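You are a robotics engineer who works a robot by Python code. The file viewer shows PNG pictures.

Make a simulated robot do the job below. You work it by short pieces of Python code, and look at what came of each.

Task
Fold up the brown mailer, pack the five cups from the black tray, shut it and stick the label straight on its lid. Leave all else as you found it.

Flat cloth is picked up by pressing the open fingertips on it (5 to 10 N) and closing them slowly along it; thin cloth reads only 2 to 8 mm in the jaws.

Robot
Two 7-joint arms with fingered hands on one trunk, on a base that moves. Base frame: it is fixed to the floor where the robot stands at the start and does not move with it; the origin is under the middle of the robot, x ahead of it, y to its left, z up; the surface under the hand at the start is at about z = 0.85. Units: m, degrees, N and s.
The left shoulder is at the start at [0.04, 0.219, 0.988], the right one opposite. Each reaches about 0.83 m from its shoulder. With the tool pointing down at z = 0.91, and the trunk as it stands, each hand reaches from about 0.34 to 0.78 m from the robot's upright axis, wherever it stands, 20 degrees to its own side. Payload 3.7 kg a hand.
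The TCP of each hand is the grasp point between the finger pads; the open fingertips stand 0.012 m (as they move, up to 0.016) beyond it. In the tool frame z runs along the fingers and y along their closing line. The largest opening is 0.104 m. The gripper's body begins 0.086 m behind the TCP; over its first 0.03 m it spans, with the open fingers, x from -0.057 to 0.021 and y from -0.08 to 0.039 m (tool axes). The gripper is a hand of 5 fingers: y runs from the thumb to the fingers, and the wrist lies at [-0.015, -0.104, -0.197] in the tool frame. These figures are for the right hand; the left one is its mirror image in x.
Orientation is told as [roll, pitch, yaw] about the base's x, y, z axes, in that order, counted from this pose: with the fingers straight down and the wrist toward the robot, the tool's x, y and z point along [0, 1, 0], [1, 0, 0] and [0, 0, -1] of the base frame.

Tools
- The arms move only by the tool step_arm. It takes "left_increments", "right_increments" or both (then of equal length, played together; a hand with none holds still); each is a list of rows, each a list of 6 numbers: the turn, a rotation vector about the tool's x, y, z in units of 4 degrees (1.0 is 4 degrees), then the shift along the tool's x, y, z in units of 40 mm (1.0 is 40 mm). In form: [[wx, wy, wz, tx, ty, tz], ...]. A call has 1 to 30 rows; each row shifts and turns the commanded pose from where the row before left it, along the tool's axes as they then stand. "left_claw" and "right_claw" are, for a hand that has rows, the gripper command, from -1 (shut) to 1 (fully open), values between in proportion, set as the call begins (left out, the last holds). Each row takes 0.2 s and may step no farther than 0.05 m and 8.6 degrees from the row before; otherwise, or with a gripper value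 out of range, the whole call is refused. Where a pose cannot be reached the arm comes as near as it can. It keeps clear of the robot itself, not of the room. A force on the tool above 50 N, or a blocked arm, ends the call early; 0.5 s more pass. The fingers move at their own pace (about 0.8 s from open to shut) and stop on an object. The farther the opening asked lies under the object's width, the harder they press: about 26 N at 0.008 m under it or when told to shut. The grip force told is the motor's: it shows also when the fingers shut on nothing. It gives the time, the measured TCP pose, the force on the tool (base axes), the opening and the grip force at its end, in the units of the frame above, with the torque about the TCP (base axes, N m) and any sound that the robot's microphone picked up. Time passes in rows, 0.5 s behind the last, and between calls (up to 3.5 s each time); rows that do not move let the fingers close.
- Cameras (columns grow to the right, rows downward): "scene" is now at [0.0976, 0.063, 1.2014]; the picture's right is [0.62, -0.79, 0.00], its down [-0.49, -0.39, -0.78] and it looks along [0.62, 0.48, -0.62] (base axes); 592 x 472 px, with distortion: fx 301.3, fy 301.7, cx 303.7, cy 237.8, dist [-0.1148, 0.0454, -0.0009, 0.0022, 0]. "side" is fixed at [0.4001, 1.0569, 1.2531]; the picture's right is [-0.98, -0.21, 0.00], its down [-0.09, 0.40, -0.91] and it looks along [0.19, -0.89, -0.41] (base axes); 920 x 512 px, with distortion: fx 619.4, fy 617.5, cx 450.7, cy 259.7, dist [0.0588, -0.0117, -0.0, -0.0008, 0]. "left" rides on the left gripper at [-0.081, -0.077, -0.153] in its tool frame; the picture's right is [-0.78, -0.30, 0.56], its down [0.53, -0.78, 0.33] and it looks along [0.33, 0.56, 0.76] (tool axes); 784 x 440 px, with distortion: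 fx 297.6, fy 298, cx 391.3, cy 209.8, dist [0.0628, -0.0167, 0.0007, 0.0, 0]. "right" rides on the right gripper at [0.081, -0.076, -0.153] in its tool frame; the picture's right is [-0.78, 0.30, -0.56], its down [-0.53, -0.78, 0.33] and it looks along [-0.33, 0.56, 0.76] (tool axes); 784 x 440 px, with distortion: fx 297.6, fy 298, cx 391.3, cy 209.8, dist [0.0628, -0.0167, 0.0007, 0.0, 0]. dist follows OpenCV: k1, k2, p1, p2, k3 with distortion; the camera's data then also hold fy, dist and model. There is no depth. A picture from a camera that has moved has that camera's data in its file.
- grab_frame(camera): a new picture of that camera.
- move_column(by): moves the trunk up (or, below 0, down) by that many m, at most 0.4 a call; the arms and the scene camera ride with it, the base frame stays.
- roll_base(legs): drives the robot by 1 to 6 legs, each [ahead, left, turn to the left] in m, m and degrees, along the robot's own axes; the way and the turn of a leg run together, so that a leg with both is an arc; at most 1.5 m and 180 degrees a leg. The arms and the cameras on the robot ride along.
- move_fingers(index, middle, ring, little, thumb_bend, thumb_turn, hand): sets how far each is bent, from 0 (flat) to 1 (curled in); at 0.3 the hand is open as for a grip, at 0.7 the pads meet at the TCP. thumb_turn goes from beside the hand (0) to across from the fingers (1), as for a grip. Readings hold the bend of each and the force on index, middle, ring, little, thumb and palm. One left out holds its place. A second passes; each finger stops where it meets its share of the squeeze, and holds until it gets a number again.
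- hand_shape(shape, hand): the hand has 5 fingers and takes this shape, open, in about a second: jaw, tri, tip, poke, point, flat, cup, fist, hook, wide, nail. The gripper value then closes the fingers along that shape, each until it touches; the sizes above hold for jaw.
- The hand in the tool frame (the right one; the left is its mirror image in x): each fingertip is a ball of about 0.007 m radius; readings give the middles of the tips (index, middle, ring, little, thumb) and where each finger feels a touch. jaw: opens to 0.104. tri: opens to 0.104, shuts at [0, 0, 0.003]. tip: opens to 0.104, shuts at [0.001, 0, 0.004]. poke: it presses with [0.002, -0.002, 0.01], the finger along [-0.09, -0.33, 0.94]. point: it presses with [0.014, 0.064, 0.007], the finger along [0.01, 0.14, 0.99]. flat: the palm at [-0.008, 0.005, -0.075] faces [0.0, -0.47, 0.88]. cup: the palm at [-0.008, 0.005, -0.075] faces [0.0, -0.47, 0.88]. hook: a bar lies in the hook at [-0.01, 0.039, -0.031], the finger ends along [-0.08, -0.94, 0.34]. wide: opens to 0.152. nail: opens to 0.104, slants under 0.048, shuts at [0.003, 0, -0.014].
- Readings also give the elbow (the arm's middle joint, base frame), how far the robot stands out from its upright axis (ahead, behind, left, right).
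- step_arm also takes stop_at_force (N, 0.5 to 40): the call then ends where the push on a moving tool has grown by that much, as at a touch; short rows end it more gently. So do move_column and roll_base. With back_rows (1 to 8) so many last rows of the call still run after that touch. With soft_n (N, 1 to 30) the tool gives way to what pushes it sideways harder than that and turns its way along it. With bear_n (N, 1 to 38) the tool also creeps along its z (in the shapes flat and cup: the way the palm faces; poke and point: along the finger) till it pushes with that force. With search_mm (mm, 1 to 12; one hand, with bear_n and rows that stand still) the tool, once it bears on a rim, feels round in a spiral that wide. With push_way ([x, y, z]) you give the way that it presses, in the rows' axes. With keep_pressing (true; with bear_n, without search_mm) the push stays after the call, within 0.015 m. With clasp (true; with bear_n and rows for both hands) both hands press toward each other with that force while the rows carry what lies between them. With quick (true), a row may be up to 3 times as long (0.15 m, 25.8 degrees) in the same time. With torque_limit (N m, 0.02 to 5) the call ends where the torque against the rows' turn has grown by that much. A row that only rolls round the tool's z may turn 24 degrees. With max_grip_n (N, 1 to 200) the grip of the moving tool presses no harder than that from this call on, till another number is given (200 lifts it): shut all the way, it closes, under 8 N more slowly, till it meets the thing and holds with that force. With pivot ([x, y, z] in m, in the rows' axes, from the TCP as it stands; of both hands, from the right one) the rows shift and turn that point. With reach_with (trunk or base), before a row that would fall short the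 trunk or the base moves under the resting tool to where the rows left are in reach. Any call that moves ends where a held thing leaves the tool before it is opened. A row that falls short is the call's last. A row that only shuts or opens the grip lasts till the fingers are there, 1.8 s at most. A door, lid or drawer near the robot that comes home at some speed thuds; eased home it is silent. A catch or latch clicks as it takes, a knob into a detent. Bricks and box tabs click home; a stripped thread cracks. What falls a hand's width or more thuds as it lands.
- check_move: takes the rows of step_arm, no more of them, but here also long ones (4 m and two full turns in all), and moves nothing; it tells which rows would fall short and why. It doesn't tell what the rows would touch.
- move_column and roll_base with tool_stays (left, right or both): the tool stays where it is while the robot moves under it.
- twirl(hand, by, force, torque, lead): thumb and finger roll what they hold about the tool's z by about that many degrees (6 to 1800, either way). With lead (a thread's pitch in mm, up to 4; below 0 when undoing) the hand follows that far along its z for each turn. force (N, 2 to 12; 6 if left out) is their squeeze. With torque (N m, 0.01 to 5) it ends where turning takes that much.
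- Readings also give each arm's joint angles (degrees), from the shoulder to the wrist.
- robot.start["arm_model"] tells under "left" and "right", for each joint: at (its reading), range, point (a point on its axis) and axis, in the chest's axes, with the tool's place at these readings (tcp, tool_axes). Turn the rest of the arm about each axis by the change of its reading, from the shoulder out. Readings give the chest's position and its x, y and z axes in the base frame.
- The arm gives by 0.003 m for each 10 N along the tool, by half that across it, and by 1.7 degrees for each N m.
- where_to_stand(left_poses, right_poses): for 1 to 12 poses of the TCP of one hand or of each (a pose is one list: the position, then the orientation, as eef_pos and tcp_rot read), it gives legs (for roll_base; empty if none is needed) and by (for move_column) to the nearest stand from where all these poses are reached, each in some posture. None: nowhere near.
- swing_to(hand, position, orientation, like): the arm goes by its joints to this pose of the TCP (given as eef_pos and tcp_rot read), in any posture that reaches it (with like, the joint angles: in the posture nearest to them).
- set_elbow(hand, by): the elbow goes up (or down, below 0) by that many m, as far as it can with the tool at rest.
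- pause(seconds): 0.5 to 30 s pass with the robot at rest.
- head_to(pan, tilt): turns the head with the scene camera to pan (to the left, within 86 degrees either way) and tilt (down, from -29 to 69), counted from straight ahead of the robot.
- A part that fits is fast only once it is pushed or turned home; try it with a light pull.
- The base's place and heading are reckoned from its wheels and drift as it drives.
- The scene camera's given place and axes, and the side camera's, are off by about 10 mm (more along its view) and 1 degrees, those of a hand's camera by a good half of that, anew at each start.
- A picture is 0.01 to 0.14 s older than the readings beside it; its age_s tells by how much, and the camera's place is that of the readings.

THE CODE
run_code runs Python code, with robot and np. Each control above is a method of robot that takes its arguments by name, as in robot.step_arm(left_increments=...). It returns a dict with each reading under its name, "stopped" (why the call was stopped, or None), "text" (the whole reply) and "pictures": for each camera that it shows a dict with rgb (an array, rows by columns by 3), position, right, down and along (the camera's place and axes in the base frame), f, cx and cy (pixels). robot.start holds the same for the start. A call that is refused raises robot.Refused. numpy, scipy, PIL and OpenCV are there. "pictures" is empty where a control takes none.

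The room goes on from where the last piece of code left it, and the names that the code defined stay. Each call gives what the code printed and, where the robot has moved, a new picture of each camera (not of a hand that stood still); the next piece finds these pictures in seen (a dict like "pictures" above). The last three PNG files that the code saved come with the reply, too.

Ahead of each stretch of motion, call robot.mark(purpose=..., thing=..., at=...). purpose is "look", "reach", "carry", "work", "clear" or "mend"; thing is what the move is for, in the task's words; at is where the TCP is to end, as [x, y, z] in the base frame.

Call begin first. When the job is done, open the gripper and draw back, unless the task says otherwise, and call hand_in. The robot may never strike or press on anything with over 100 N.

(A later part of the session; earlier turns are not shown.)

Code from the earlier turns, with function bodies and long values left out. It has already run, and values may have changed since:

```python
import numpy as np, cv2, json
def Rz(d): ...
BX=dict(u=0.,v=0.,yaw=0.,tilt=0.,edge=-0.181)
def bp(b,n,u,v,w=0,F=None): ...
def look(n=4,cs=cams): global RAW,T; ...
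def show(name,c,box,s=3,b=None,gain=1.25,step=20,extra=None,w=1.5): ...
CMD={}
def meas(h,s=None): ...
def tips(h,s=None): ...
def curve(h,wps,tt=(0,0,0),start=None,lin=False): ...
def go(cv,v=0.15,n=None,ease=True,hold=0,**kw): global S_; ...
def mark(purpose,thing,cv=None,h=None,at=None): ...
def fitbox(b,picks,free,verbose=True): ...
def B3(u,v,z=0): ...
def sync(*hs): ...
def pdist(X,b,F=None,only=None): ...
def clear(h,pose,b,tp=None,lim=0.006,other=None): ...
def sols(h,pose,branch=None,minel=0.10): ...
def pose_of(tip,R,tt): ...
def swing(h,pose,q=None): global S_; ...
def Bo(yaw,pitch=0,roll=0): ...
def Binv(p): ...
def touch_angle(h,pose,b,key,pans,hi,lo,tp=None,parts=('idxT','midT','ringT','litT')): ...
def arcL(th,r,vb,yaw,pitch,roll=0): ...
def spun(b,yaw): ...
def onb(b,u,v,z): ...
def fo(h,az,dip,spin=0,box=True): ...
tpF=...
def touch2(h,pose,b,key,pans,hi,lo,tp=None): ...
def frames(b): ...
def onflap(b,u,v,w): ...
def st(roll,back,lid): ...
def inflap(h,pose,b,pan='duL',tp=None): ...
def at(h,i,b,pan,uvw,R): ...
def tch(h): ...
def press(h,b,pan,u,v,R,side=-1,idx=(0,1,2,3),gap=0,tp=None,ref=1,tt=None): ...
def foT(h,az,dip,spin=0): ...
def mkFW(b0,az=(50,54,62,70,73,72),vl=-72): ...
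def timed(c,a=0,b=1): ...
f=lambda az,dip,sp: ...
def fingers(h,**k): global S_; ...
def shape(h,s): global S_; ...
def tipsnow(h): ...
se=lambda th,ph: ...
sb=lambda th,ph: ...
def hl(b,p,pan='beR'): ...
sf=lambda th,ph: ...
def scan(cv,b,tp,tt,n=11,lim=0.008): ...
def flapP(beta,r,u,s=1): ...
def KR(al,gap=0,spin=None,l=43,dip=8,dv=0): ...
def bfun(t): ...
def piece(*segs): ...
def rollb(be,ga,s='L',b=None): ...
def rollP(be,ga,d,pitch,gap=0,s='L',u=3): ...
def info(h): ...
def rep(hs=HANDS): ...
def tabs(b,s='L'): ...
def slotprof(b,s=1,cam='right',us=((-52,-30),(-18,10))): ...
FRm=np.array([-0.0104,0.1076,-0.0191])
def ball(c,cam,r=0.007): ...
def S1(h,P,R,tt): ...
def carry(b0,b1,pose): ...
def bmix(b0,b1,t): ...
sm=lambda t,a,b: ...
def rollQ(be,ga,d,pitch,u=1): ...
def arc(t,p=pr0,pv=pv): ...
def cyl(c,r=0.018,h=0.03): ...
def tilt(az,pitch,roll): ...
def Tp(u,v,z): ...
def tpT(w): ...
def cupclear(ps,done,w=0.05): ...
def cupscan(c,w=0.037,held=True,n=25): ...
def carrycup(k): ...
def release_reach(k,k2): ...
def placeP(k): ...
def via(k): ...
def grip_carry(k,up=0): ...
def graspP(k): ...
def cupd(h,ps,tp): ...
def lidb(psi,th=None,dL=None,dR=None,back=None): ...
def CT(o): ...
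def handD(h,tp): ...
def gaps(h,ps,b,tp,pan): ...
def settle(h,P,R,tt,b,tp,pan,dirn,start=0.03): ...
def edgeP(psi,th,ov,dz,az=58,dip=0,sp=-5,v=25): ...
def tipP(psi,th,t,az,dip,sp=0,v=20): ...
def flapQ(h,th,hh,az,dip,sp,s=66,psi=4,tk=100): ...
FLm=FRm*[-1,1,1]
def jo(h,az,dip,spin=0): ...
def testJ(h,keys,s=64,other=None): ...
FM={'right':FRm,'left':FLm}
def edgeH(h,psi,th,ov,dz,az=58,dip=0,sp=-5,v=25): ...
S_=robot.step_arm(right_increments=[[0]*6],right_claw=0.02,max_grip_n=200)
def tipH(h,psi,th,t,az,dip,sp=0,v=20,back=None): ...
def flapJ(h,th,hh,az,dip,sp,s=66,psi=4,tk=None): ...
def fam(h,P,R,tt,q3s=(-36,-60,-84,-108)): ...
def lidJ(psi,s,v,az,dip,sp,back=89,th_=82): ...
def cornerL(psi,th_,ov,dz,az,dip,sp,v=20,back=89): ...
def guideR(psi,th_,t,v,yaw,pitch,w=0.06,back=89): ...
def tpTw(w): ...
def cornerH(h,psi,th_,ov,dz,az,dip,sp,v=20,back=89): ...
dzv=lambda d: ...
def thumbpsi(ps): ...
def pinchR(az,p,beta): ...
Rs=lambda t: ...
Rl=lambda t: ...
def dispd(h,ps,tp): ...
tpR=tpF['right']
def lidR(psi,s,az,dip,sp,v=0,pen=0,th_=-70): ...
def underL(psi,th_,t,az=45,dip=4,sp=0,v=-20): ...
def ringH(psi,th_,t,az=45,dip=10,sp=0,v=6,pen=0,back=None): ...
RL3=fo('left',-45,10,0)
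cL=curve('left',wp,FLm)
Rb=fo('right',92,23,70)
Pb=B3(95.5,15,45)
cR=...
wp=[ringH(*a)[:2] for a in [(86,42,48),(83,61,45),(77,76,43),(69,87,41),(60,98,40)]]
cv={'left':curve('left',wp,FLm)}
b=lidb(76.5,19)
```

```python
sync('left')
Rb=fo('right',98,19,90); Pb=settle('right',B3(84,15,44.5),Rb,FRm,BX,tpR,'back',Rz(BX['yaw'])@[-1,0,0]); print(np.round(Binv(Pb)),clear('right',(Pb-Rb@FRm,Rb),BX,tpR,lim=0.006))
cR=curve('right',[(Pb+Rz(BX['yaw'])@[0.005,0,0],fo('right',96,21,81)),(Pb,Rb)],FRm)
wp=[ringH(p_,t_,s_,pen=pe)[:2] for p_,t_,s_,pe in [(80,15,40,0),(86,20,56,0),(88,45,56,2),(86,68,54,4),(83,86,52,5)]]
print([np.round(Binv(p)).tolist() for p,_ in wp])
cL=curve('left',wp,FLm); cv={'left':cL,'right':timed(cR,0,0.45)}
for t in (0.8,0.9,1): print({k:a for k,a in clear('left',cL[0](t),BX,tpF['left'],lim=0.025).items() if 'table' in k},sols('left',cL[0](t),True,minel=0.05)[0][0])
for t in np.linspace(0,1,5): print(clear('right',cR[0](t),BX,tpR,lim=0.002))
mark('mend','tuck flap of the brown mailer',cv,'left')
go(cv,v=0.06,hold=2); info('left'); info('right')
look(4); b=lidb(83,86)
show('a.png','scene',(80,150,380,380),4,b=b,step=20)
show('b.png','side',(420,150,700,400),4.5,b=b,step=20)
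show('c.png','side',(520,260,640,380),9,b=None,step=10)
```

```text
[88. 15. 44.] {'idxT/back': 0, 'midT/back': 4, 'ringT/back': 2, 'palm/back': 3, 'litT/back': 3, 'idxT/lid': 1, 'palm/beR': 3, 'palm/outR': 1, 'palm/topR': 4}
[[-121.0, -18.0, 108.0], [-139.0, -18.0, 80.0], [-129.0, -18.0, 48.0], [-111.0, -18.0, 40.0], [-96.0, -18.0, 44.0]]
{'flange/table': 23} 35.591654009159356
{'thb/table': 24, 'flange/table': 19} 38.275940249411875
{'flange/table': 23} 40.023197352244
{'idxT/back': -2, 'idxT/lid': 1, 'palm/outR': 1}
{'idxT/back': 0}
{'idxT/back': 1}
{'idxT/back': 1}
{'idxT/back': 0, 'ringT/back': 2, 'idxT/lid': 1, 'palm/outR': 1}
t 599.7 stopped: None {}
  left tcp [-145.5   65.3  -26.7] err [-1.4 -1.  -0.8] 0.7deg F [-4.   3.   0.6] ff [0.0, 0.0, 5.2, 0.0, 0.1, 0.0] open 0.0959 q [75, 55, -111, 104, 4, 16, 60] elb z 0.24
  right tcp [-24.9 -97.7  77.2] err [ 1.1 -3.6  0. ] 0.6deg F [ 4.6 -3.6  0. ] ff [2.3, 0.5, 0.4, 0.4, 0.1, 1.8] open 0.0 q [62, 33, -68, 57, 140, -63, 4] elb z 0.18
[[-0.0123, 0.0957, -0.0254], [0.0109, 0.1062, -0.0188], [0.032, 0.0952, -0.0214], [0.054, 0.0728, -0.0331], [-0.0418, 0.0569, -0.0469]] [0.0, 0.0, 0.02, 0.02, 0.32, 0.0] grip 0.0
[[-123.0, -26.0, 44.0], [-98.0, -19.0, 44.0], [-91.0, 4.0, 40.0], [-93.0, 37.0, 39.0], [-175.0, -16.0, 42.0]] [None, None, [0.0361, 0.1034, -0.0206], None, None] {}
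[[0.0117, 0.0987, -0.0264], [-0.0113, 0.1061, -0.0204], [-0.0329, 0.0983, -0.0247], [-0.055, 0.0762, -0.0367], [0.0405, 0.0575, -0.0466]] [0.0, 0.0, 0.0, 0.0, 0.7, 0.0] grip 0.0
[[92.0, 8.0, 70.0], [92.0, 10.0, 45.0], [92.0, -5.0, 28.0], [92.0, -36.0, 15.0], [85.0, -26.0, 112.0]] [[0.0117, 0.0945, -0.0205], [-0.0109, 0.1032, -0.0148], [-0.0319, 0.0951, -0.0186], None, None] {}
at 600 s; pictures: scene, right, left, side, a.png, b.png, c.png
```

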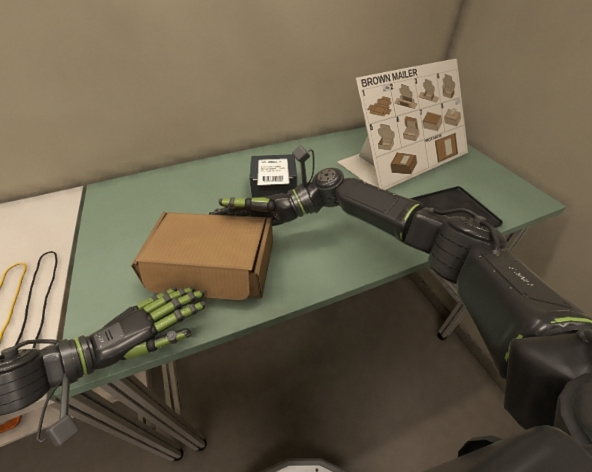

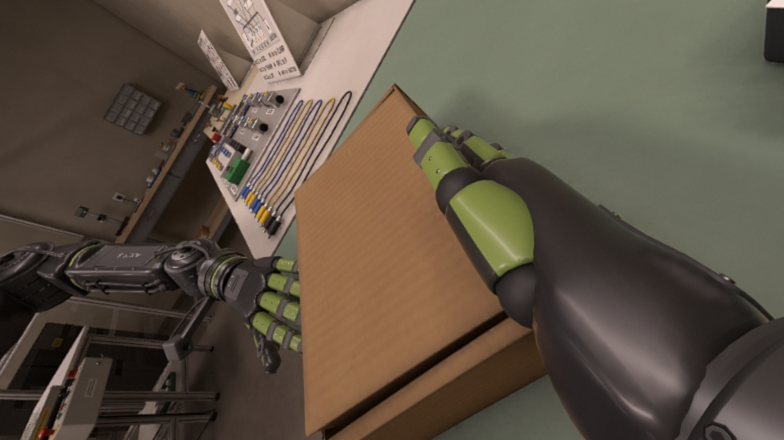

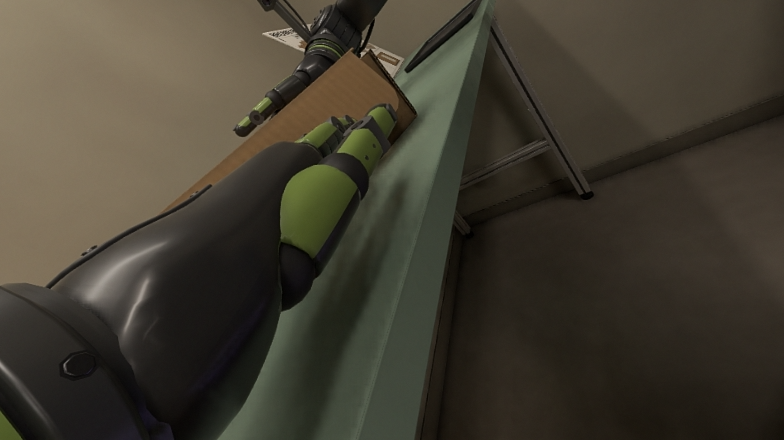

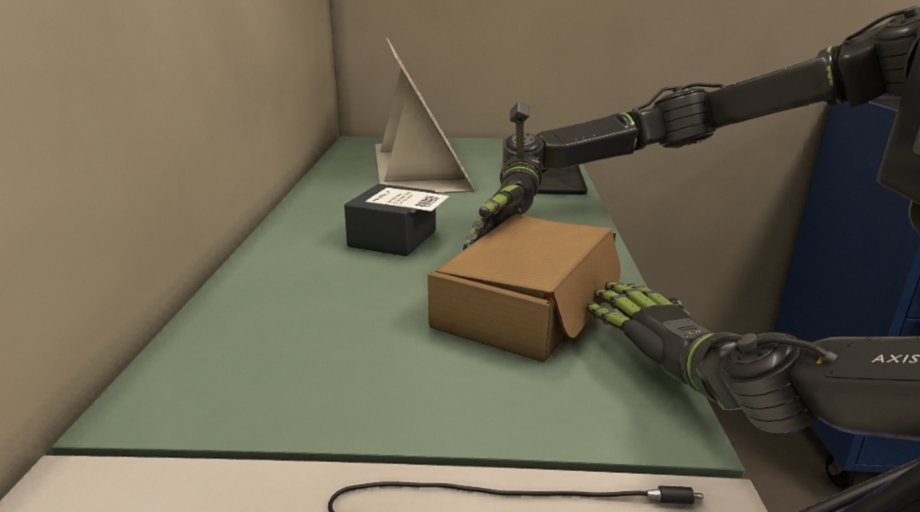

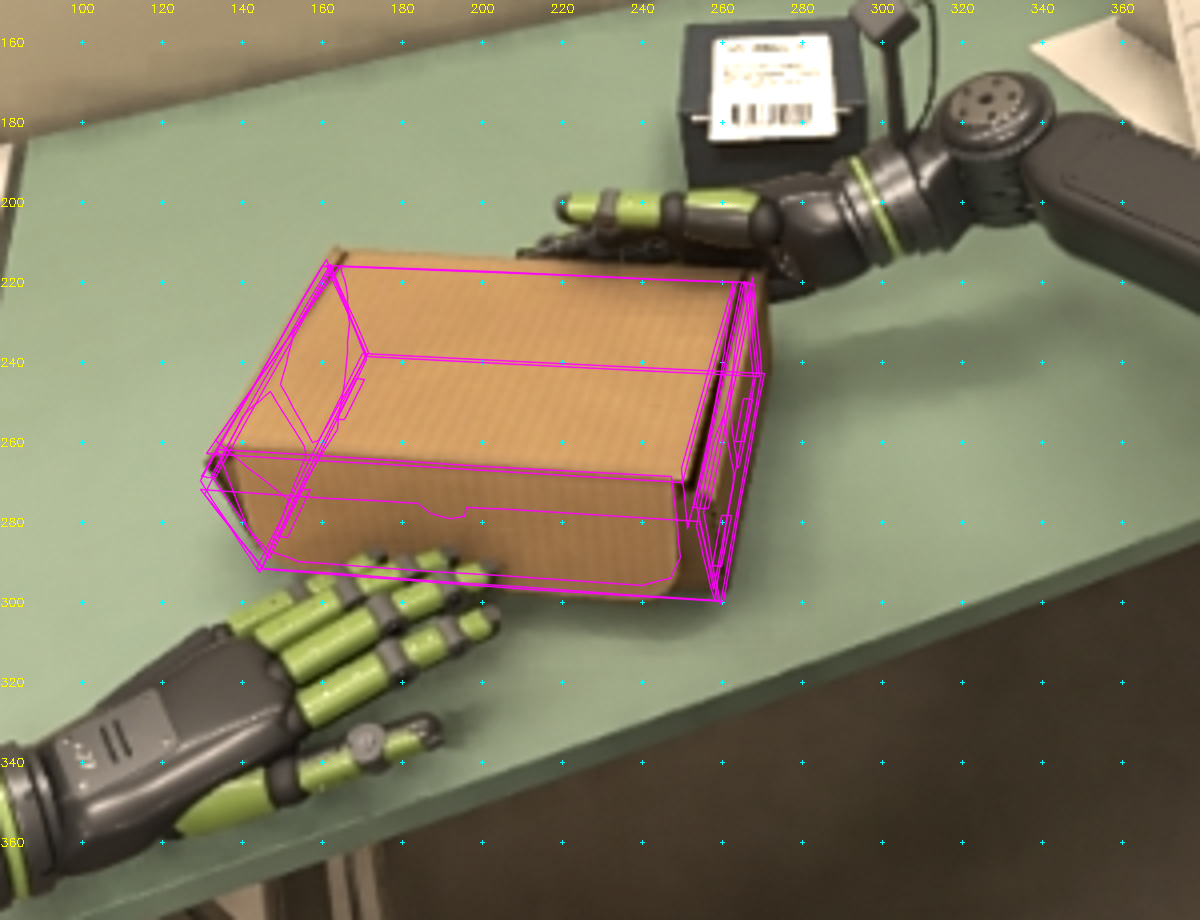

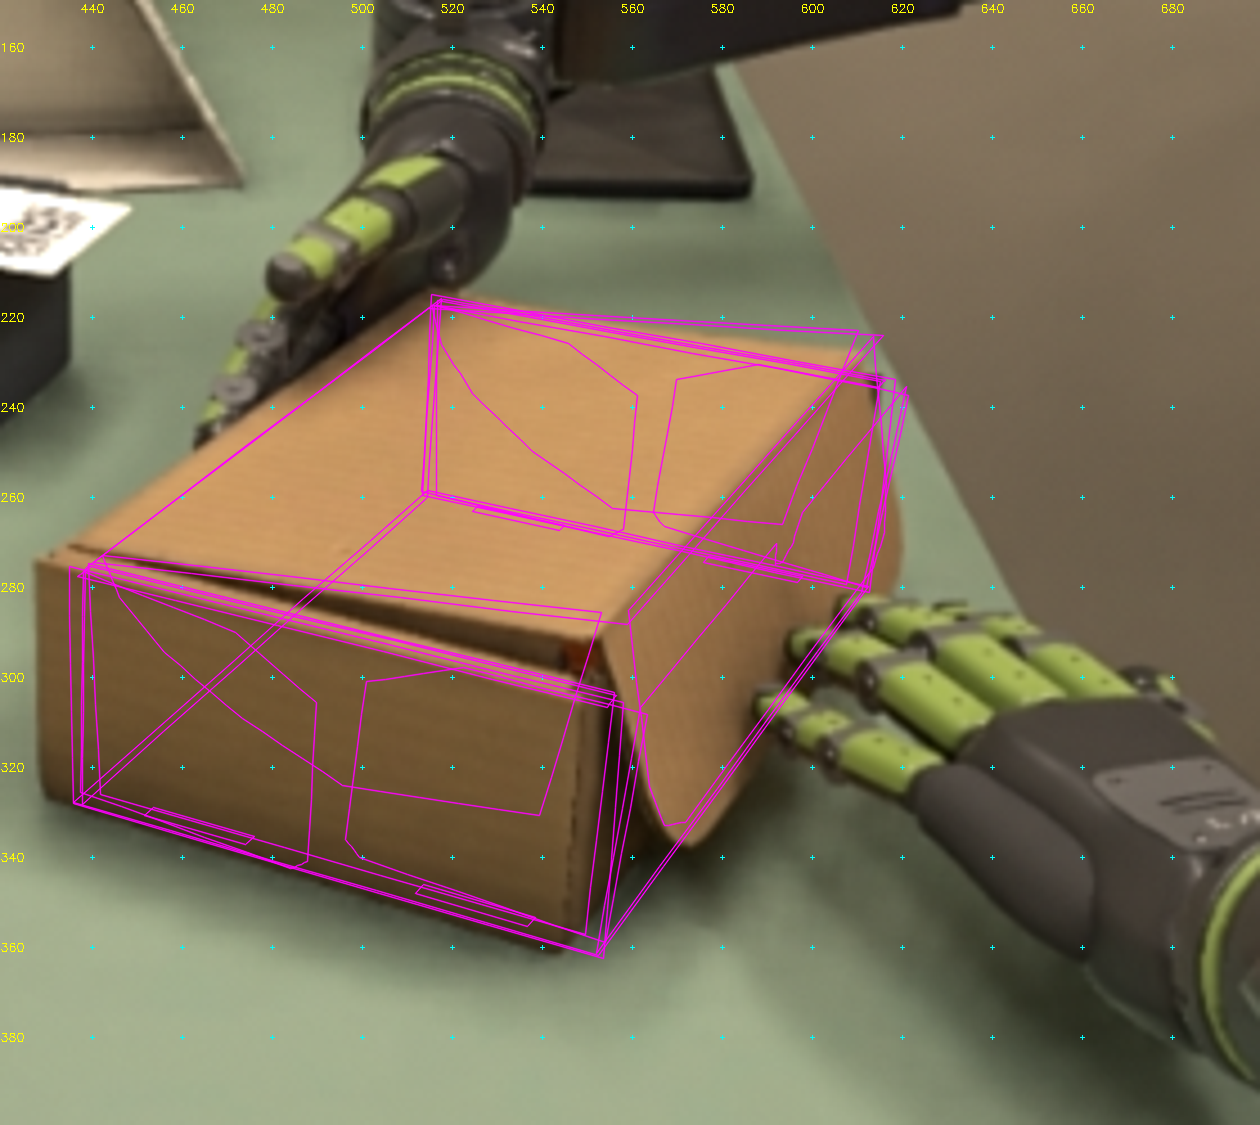

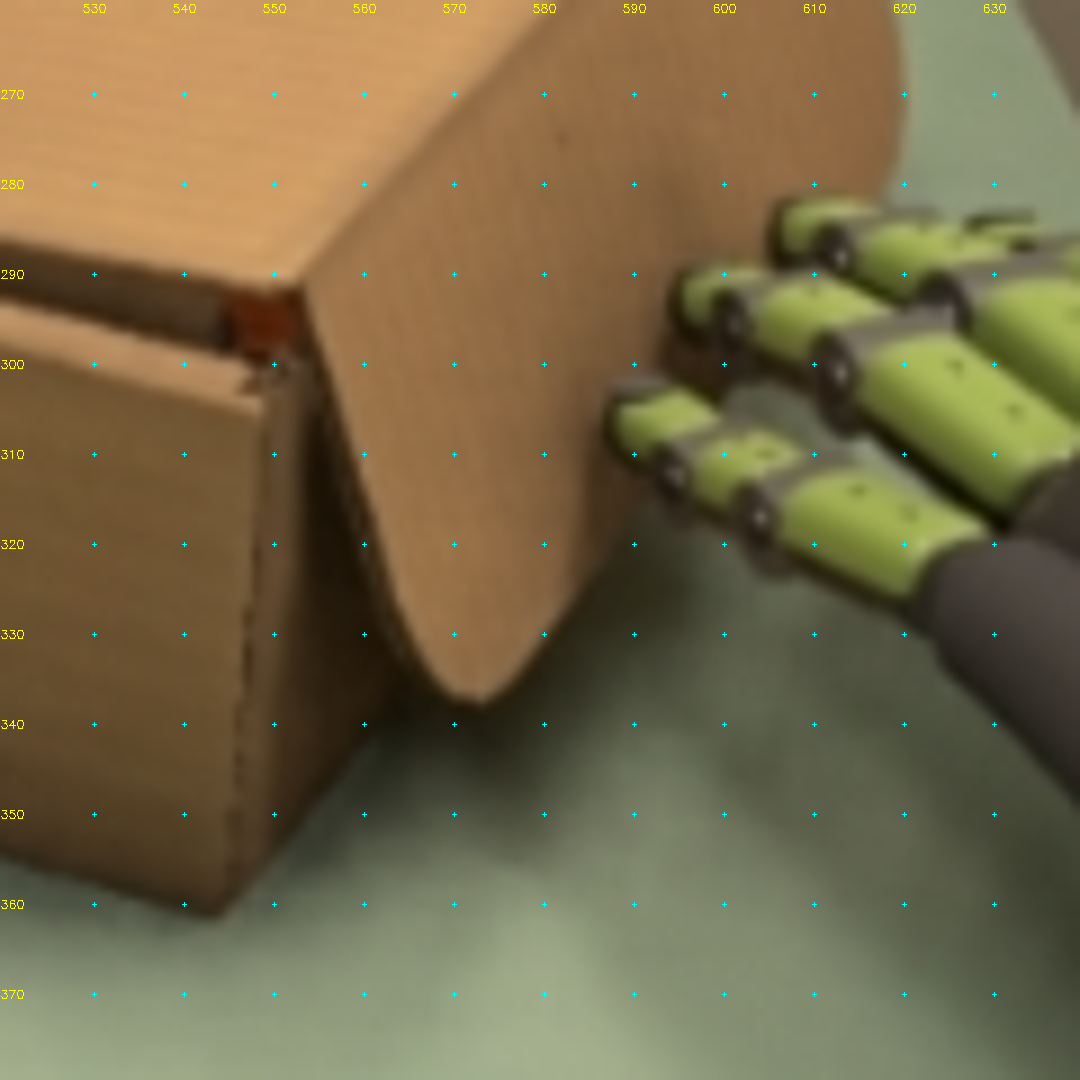

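```python
b=lidb(85.5,72)
fitbox(b,[('side','outL',-78,120.7,-1.5,(544,361.5)),('side','outL',78,120.7,-1.5,(430,327)),('side','outL',78,194.7,-1.5,(427.5,274.5)),('side','outL',-78,194.7,-1.5,(549,305)),('side','lid',302,111,-1.5,(552,291.5)),
('side','tuck',370,86,-1.5,(575,337)),('side','lid',302,-111,-1.5,(611,227.5)),
('scene','outR',-78,-120.7,-1.5,(262,296.5)),('scene','lid',302,111,-1.5,(133,262.5)),('scene','lid',302,-111,-1.5,(252,269.5)),('scene','back',151,118,-1.5,(163.5,210.5)),('scene','tuck',370,-86,-1.5,(239,299.5))],['u','v','yaw','lid','tuck','back'])
BX.update({k:b[k] for k in('u','v','yaw','lid','tuck','back')})
print(np.round(Binv(tips('right'))).tolist(),np.round(Binv(tips('left'))).tolist())
print(gaps('left',meas('left'),BX,np.array(S_['left_fingertips']),'tuck'),np.round(Binv(CMD['left'][0]+CMD['left'][1]@FLm),1))
for f in (85,87,89): 
    c=dict(BX); c['front']=f; print(f,pdist(np.array([bp(c,'front',-150,50,-1.5)]),c,only=['tuck'])['tuck']*1e3)
show('a.png','scene',(110,190,300,320),6,b=BX,step=20)
show('b.png','side',(500,210,640,370),7,b=BX,step=10)
show('c.png','left',(300,20,460,180),6,b=BX,step=20)
```

```text
{'u': -0.0053, 'v': -0.0392, 'yaw': -26.2843, 'lid': 83.8094, 'tuck': 75.3961, 'back': 92.486} [ 1.   0.  -1.5  0.  -0.2 -0.2 -0.1 -0.2  0.1 -0.1 -0.   0.4 -0.1 -0.3
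 -0.3  0.9  1.1 -0.8 -0.9 -0.1 -0.1  2.   1.   0.4]
[[83.0, 9.0, 70.0], [83.0, 11.0, 45.0], [84.0, -4.0, 28.0], [83.0, -35.0, 15.0], [76.0, -25.0, 112.0]] [[-132.0, -26.0, 44.0], [-107.0, -19.0, 44.0], [-99.0, 4.0, 40.0], [-102.0, 37.0, 39.0], [-184.0, -16.0, 42.0]]
(np.float64(-0.0013552271905769783), {'ring': (np.float64(-1.4), [351, 4]), 'lit': (np.float64(0.5), [353, 37]), 'mid': (np.float64(6.6), [350, -19])}) [-104.3  -18.4   44.4]
85 [2.96527383]
87 [0.62781]
89 [-1.25632399]
at 600 s; pictures: a.png, b.png, c.png
```

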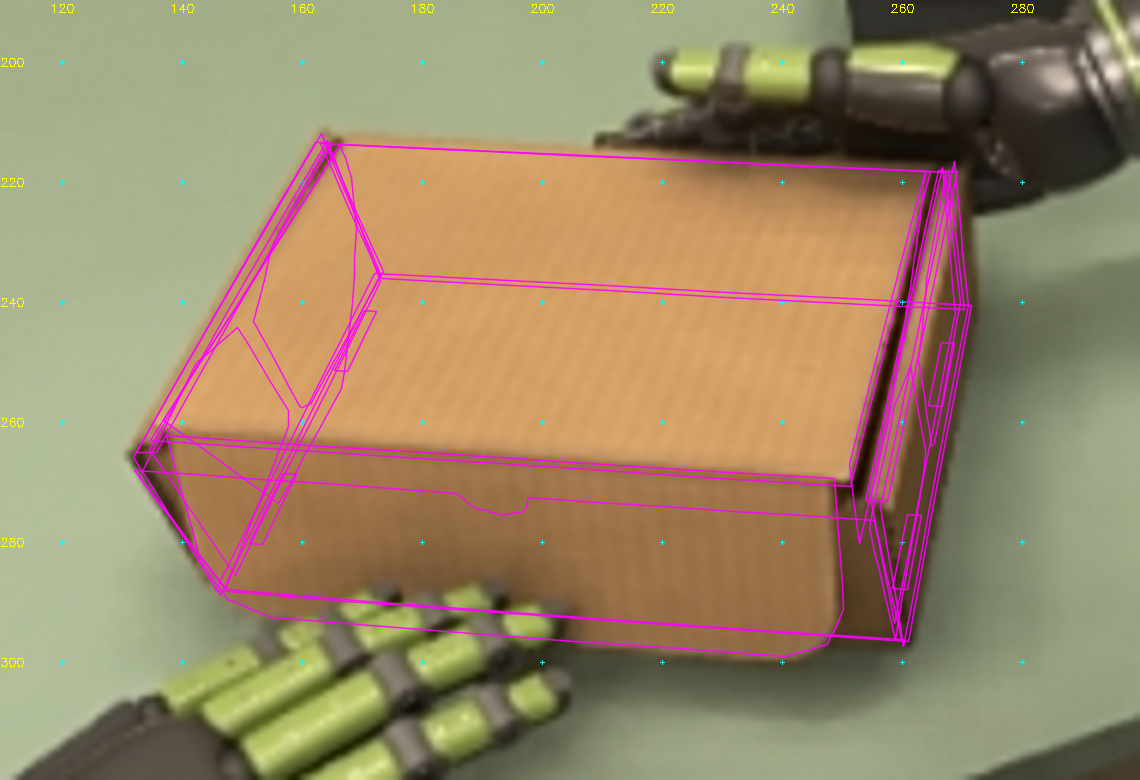

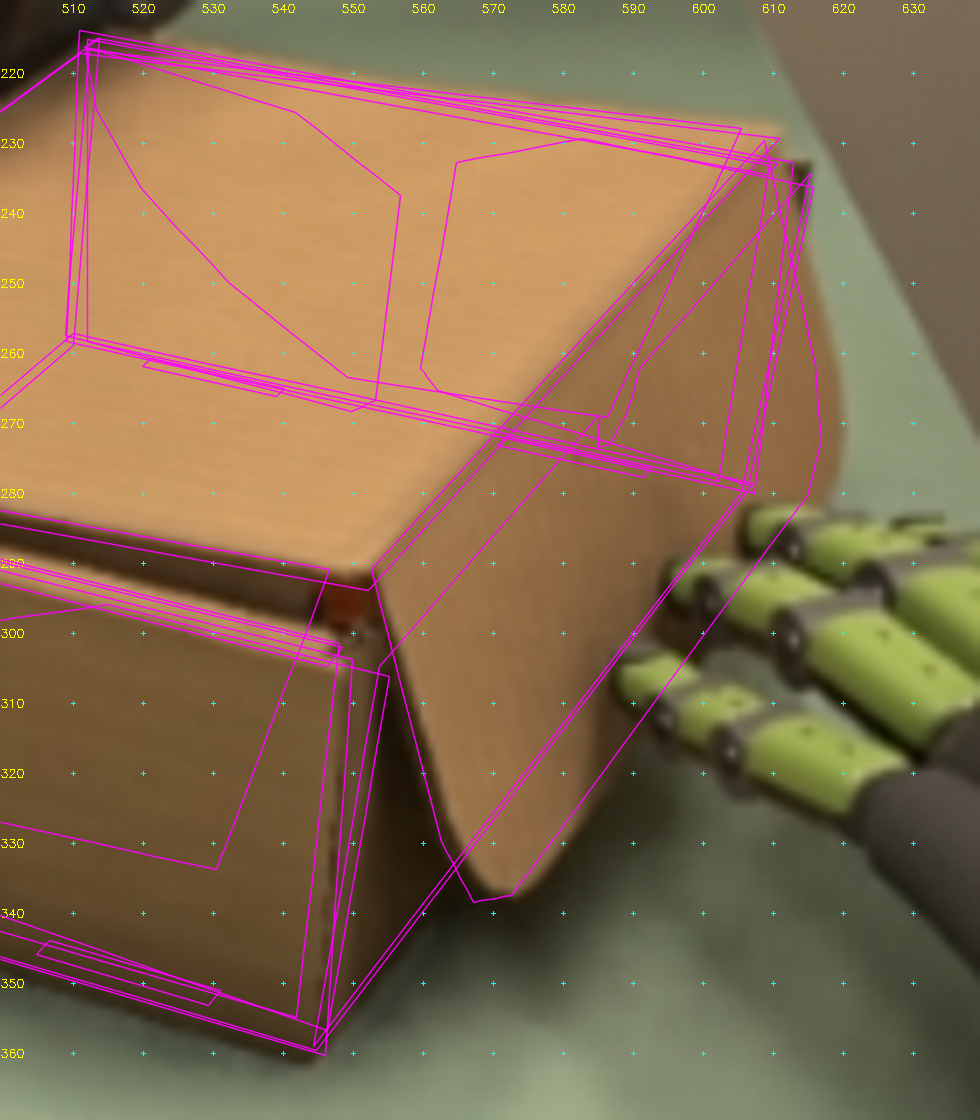

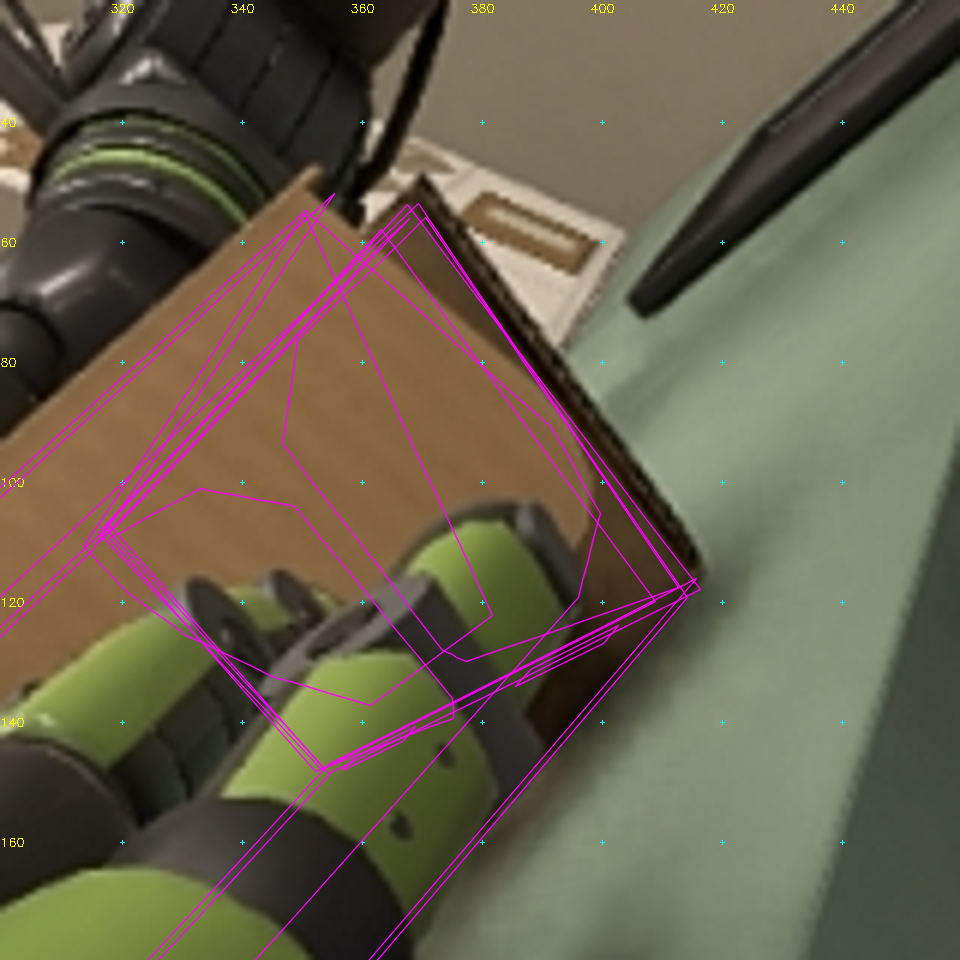

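```python
P0=Binv(CMD['left'][0]+CMD['left'][1]@FLm)
cv={'left':curve('left',[(B3(*(P0+[5.5,0,24])),None)],FLm)}
mark('mend','tuck flap of the brown mailer',cv,'left')
go(cv,v=0.03,hold=1); info('left'); info('right')
look(4); b=lidb(79,83)
show('a.png','scene',(110,190,300,320),6,b=b,step=20)
show('b.png','side',(500,200,640,370),7,b=b,step=10)
```

```text
t 601.3 stopped: None {}
  left tcp [-140.9   64.2   -1.7] err [-1.7  0.5  0.2] 0.6deg F [-3.7  2.7  0.9] ff [0.0, 0.0, 4.7, 0.0, 0.1, 0.1] open 0.0959 q [81, 56, -114, 106, 4, 16, 64] elb z 0.26
  right tcp [-23.5 -96.5  76.8] err [ 2.5 -2.4 -0.4] 0.8deg F [ 3.8 -3.4  0. ] ff [3.5, 0.7, 0.4, 0.1, 0.0, 0.4] open 0.0 q [62, 33, -68, 57, 140, -63, 5] elb z 0.18
[[-0.0123, 0.0957, -0.0254], [0.0109, 0.1062, -0.0188], [0.0334, 0.0982, -0.0256], [0.0537, 0.0741, -0.0334], [-0.0418, 0.0569, -0.0469]] [0.0, 0.0, 0.0, 0.02, 0.32, 0.0] grip 0.1
[[-127.0, -26.0, 69.0], [-102.0, -18.0, 68.0], [-93.0, 5.0, 70.0], [-96.0, 37.0, 65.0], [-179.0, -15.0, 67.0]] [None, None, [0.0385, 0.1056, -0.0244], None, None] {}
[[0.0118, 0.0968, -0.025], [-0.0101, 0.1061, -0.0208], [-0.0329, 0.0983, -0.0247], [-0.0552, 0.0753, -0.0368], [0.0405, 0.0575, -0.0466]] [0.0, 0.0, 0.0, 0.0, 0.7, 0.0] grip 0.2
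[[82.0, 10.0, 70.0], [84.0, 12.0, 46.0], [85.0, -3.0, 27.0], [84.0, -35.0, 14.0], [77.0, -23.0, 111.0]] [[0.0113, 0.0937, -0.0207], [-0.01, 0.1027, -0.0143], [-0.0313, 0.0942, -0.0193], None, None] {}
at 601 s; pictures: scene, left, side, a.png, b.png
```

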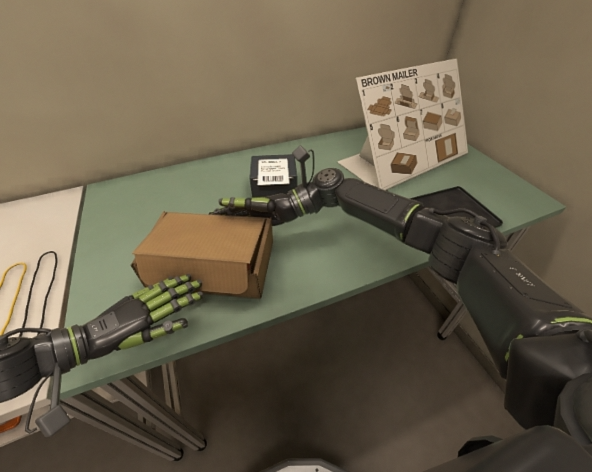

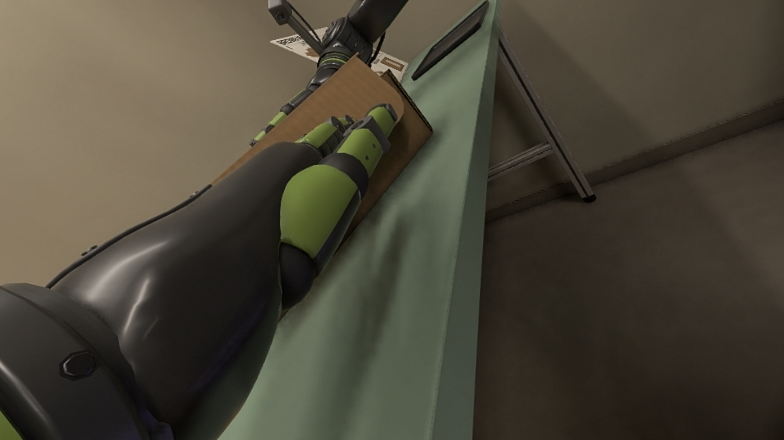

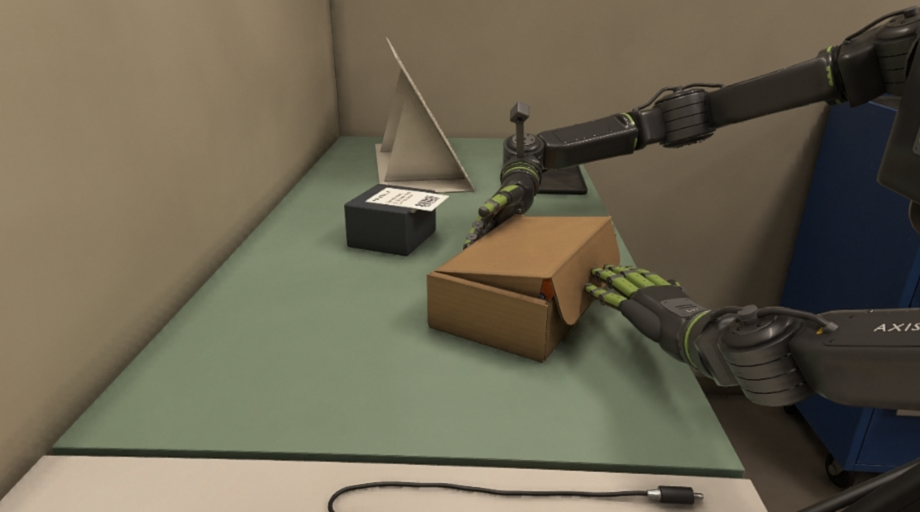

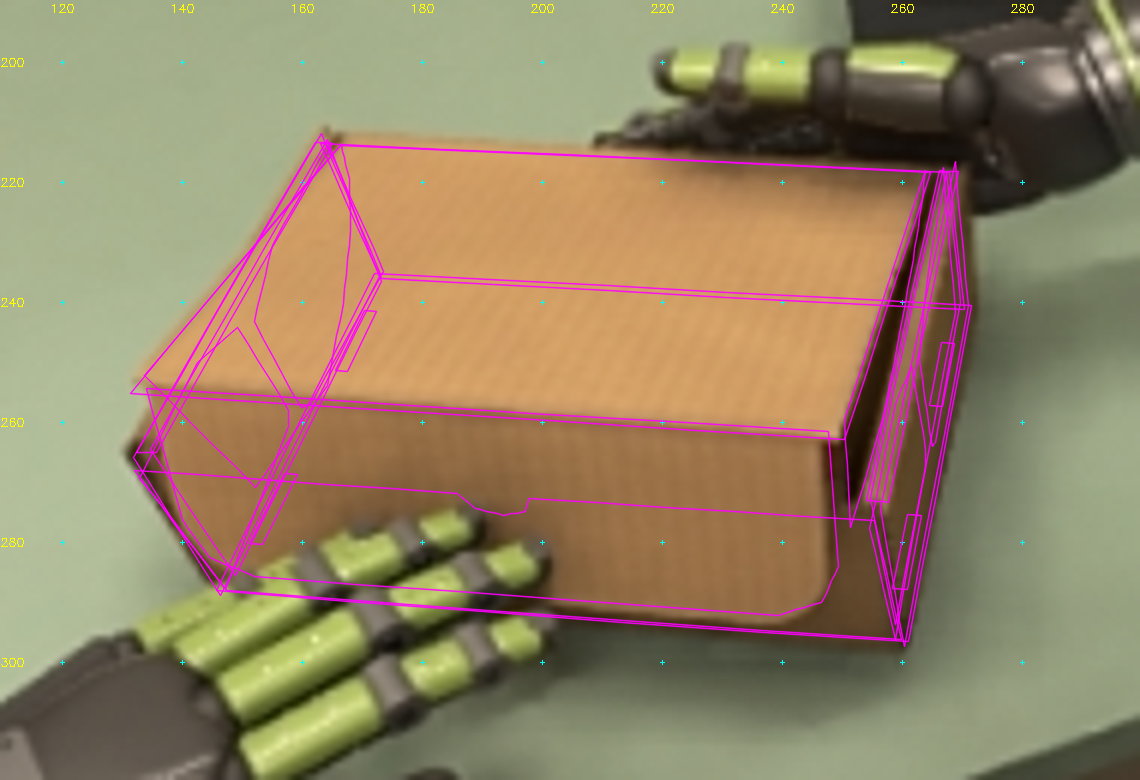

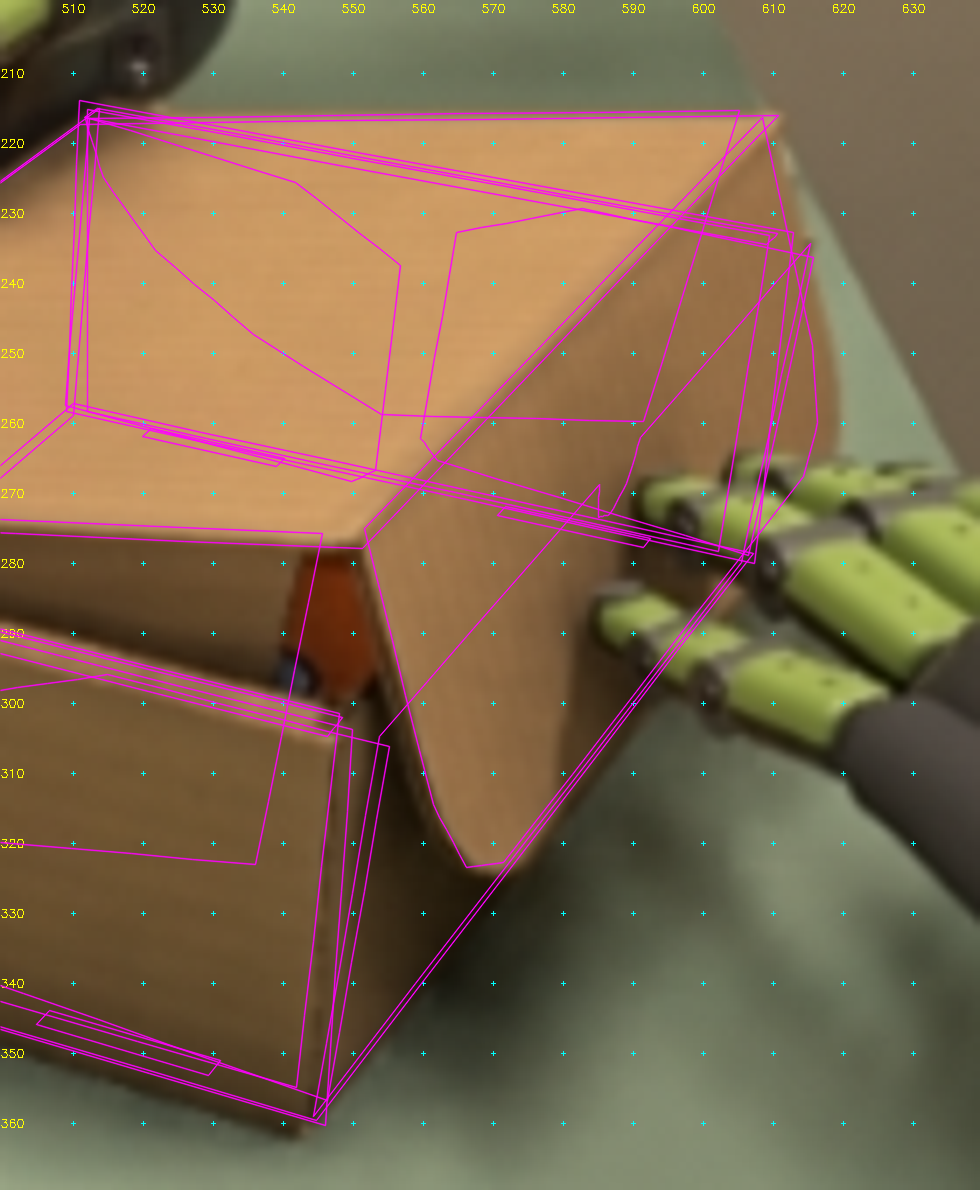

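```python
P0=Binv(CMD['left'][0]+CMD['left'][1]@FLm); print(P0)
cv={'left':curve('left',[(B3(*(P0+[8,0,24])),None),(B3(*(P0+[19,0,46])),None)],FLm)}
mark('mend','tuck flap of the brown mailer',cv,'left')
go(cv,v=0.035); info('left'); info('right')
look(4); b=lidb(62,104)
show('a.png','scene',(110,190,300,320),6,b=b,step=20)
show('b.png','side',(500,170,640,340),7,b=b,step=10)
```

```text
[-98.82651073 -18.37043347  68.39260986]
t 603.4 stopped: None {}
  left tcp [-122.8   55.3   42.8] err [-0.7 -0.1 -1.3] 0.8deg F [-3.8  1.2  0.9] ff [0.0, 0.0, 3.8, 0.7, 0.0, 0.1] open 0.0959 q [91, 54, -119, 107, 4, 16, 71] elb z 0.30
  right tcp [-23.4 -96.6  76.7] err [ 2.6 -2.5 -0.5] 0.7deg F [ 4.7 -1.3 -0.1] ff [4.1, 0.4, 0.0, 0.0, 0.1, 0.1] open 0.0959 q [62, 33, -68, 57, 140, -62, 5] elb z 0.18
[[-0.0123, 0.0957, -0.0254], [0.0109, 0.1062, -0.0188], [0.0332, 0.1025, -0.0306], [0.0544, 0.0747, -0.0343], [-0.0418, 0.0569, -0.0469]] [0.0, 0.0, 0.0, 0.01, 0.32, 0.0] grip 0.0
[[-107.0, -26.0, 113.0], [-82.0, -18.0, 113.0], [-73.0, 4.0, 121.0], [-76.0, 37.0, 111.0], [-159.0, -15.0, 112.0]] [None, None, [0.0378, 0.1096, -0.0295], [0.0585, 0.0762, -0.0298], None] {}
[[0.0121, 0.0954, -0.0239], [-0.0108, 0.1068, -0.019], [-0.0326, 0.097, -0.0242], [-0.0552, 0.0753, -0.0368], [0.0405, 0.0575, -0.0466]] [0.0, 0.01, 0.0, 0.0, 0.7, 0.0] grip 0.1
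[[80.0, 9.0, 70.0], [83.0, 14.0, 45.0], [84.0, -4.0, 27.0], [84.0, -35.0, 14.0], [77.0, -24.0, 111.0]] [[0.012, 0.0931, -0.0195], [-0.0106, 0.1018, -0.0134], None, None, None] {}
at 604 s; pictures: scene, right, left, side, a.png, b.png
```

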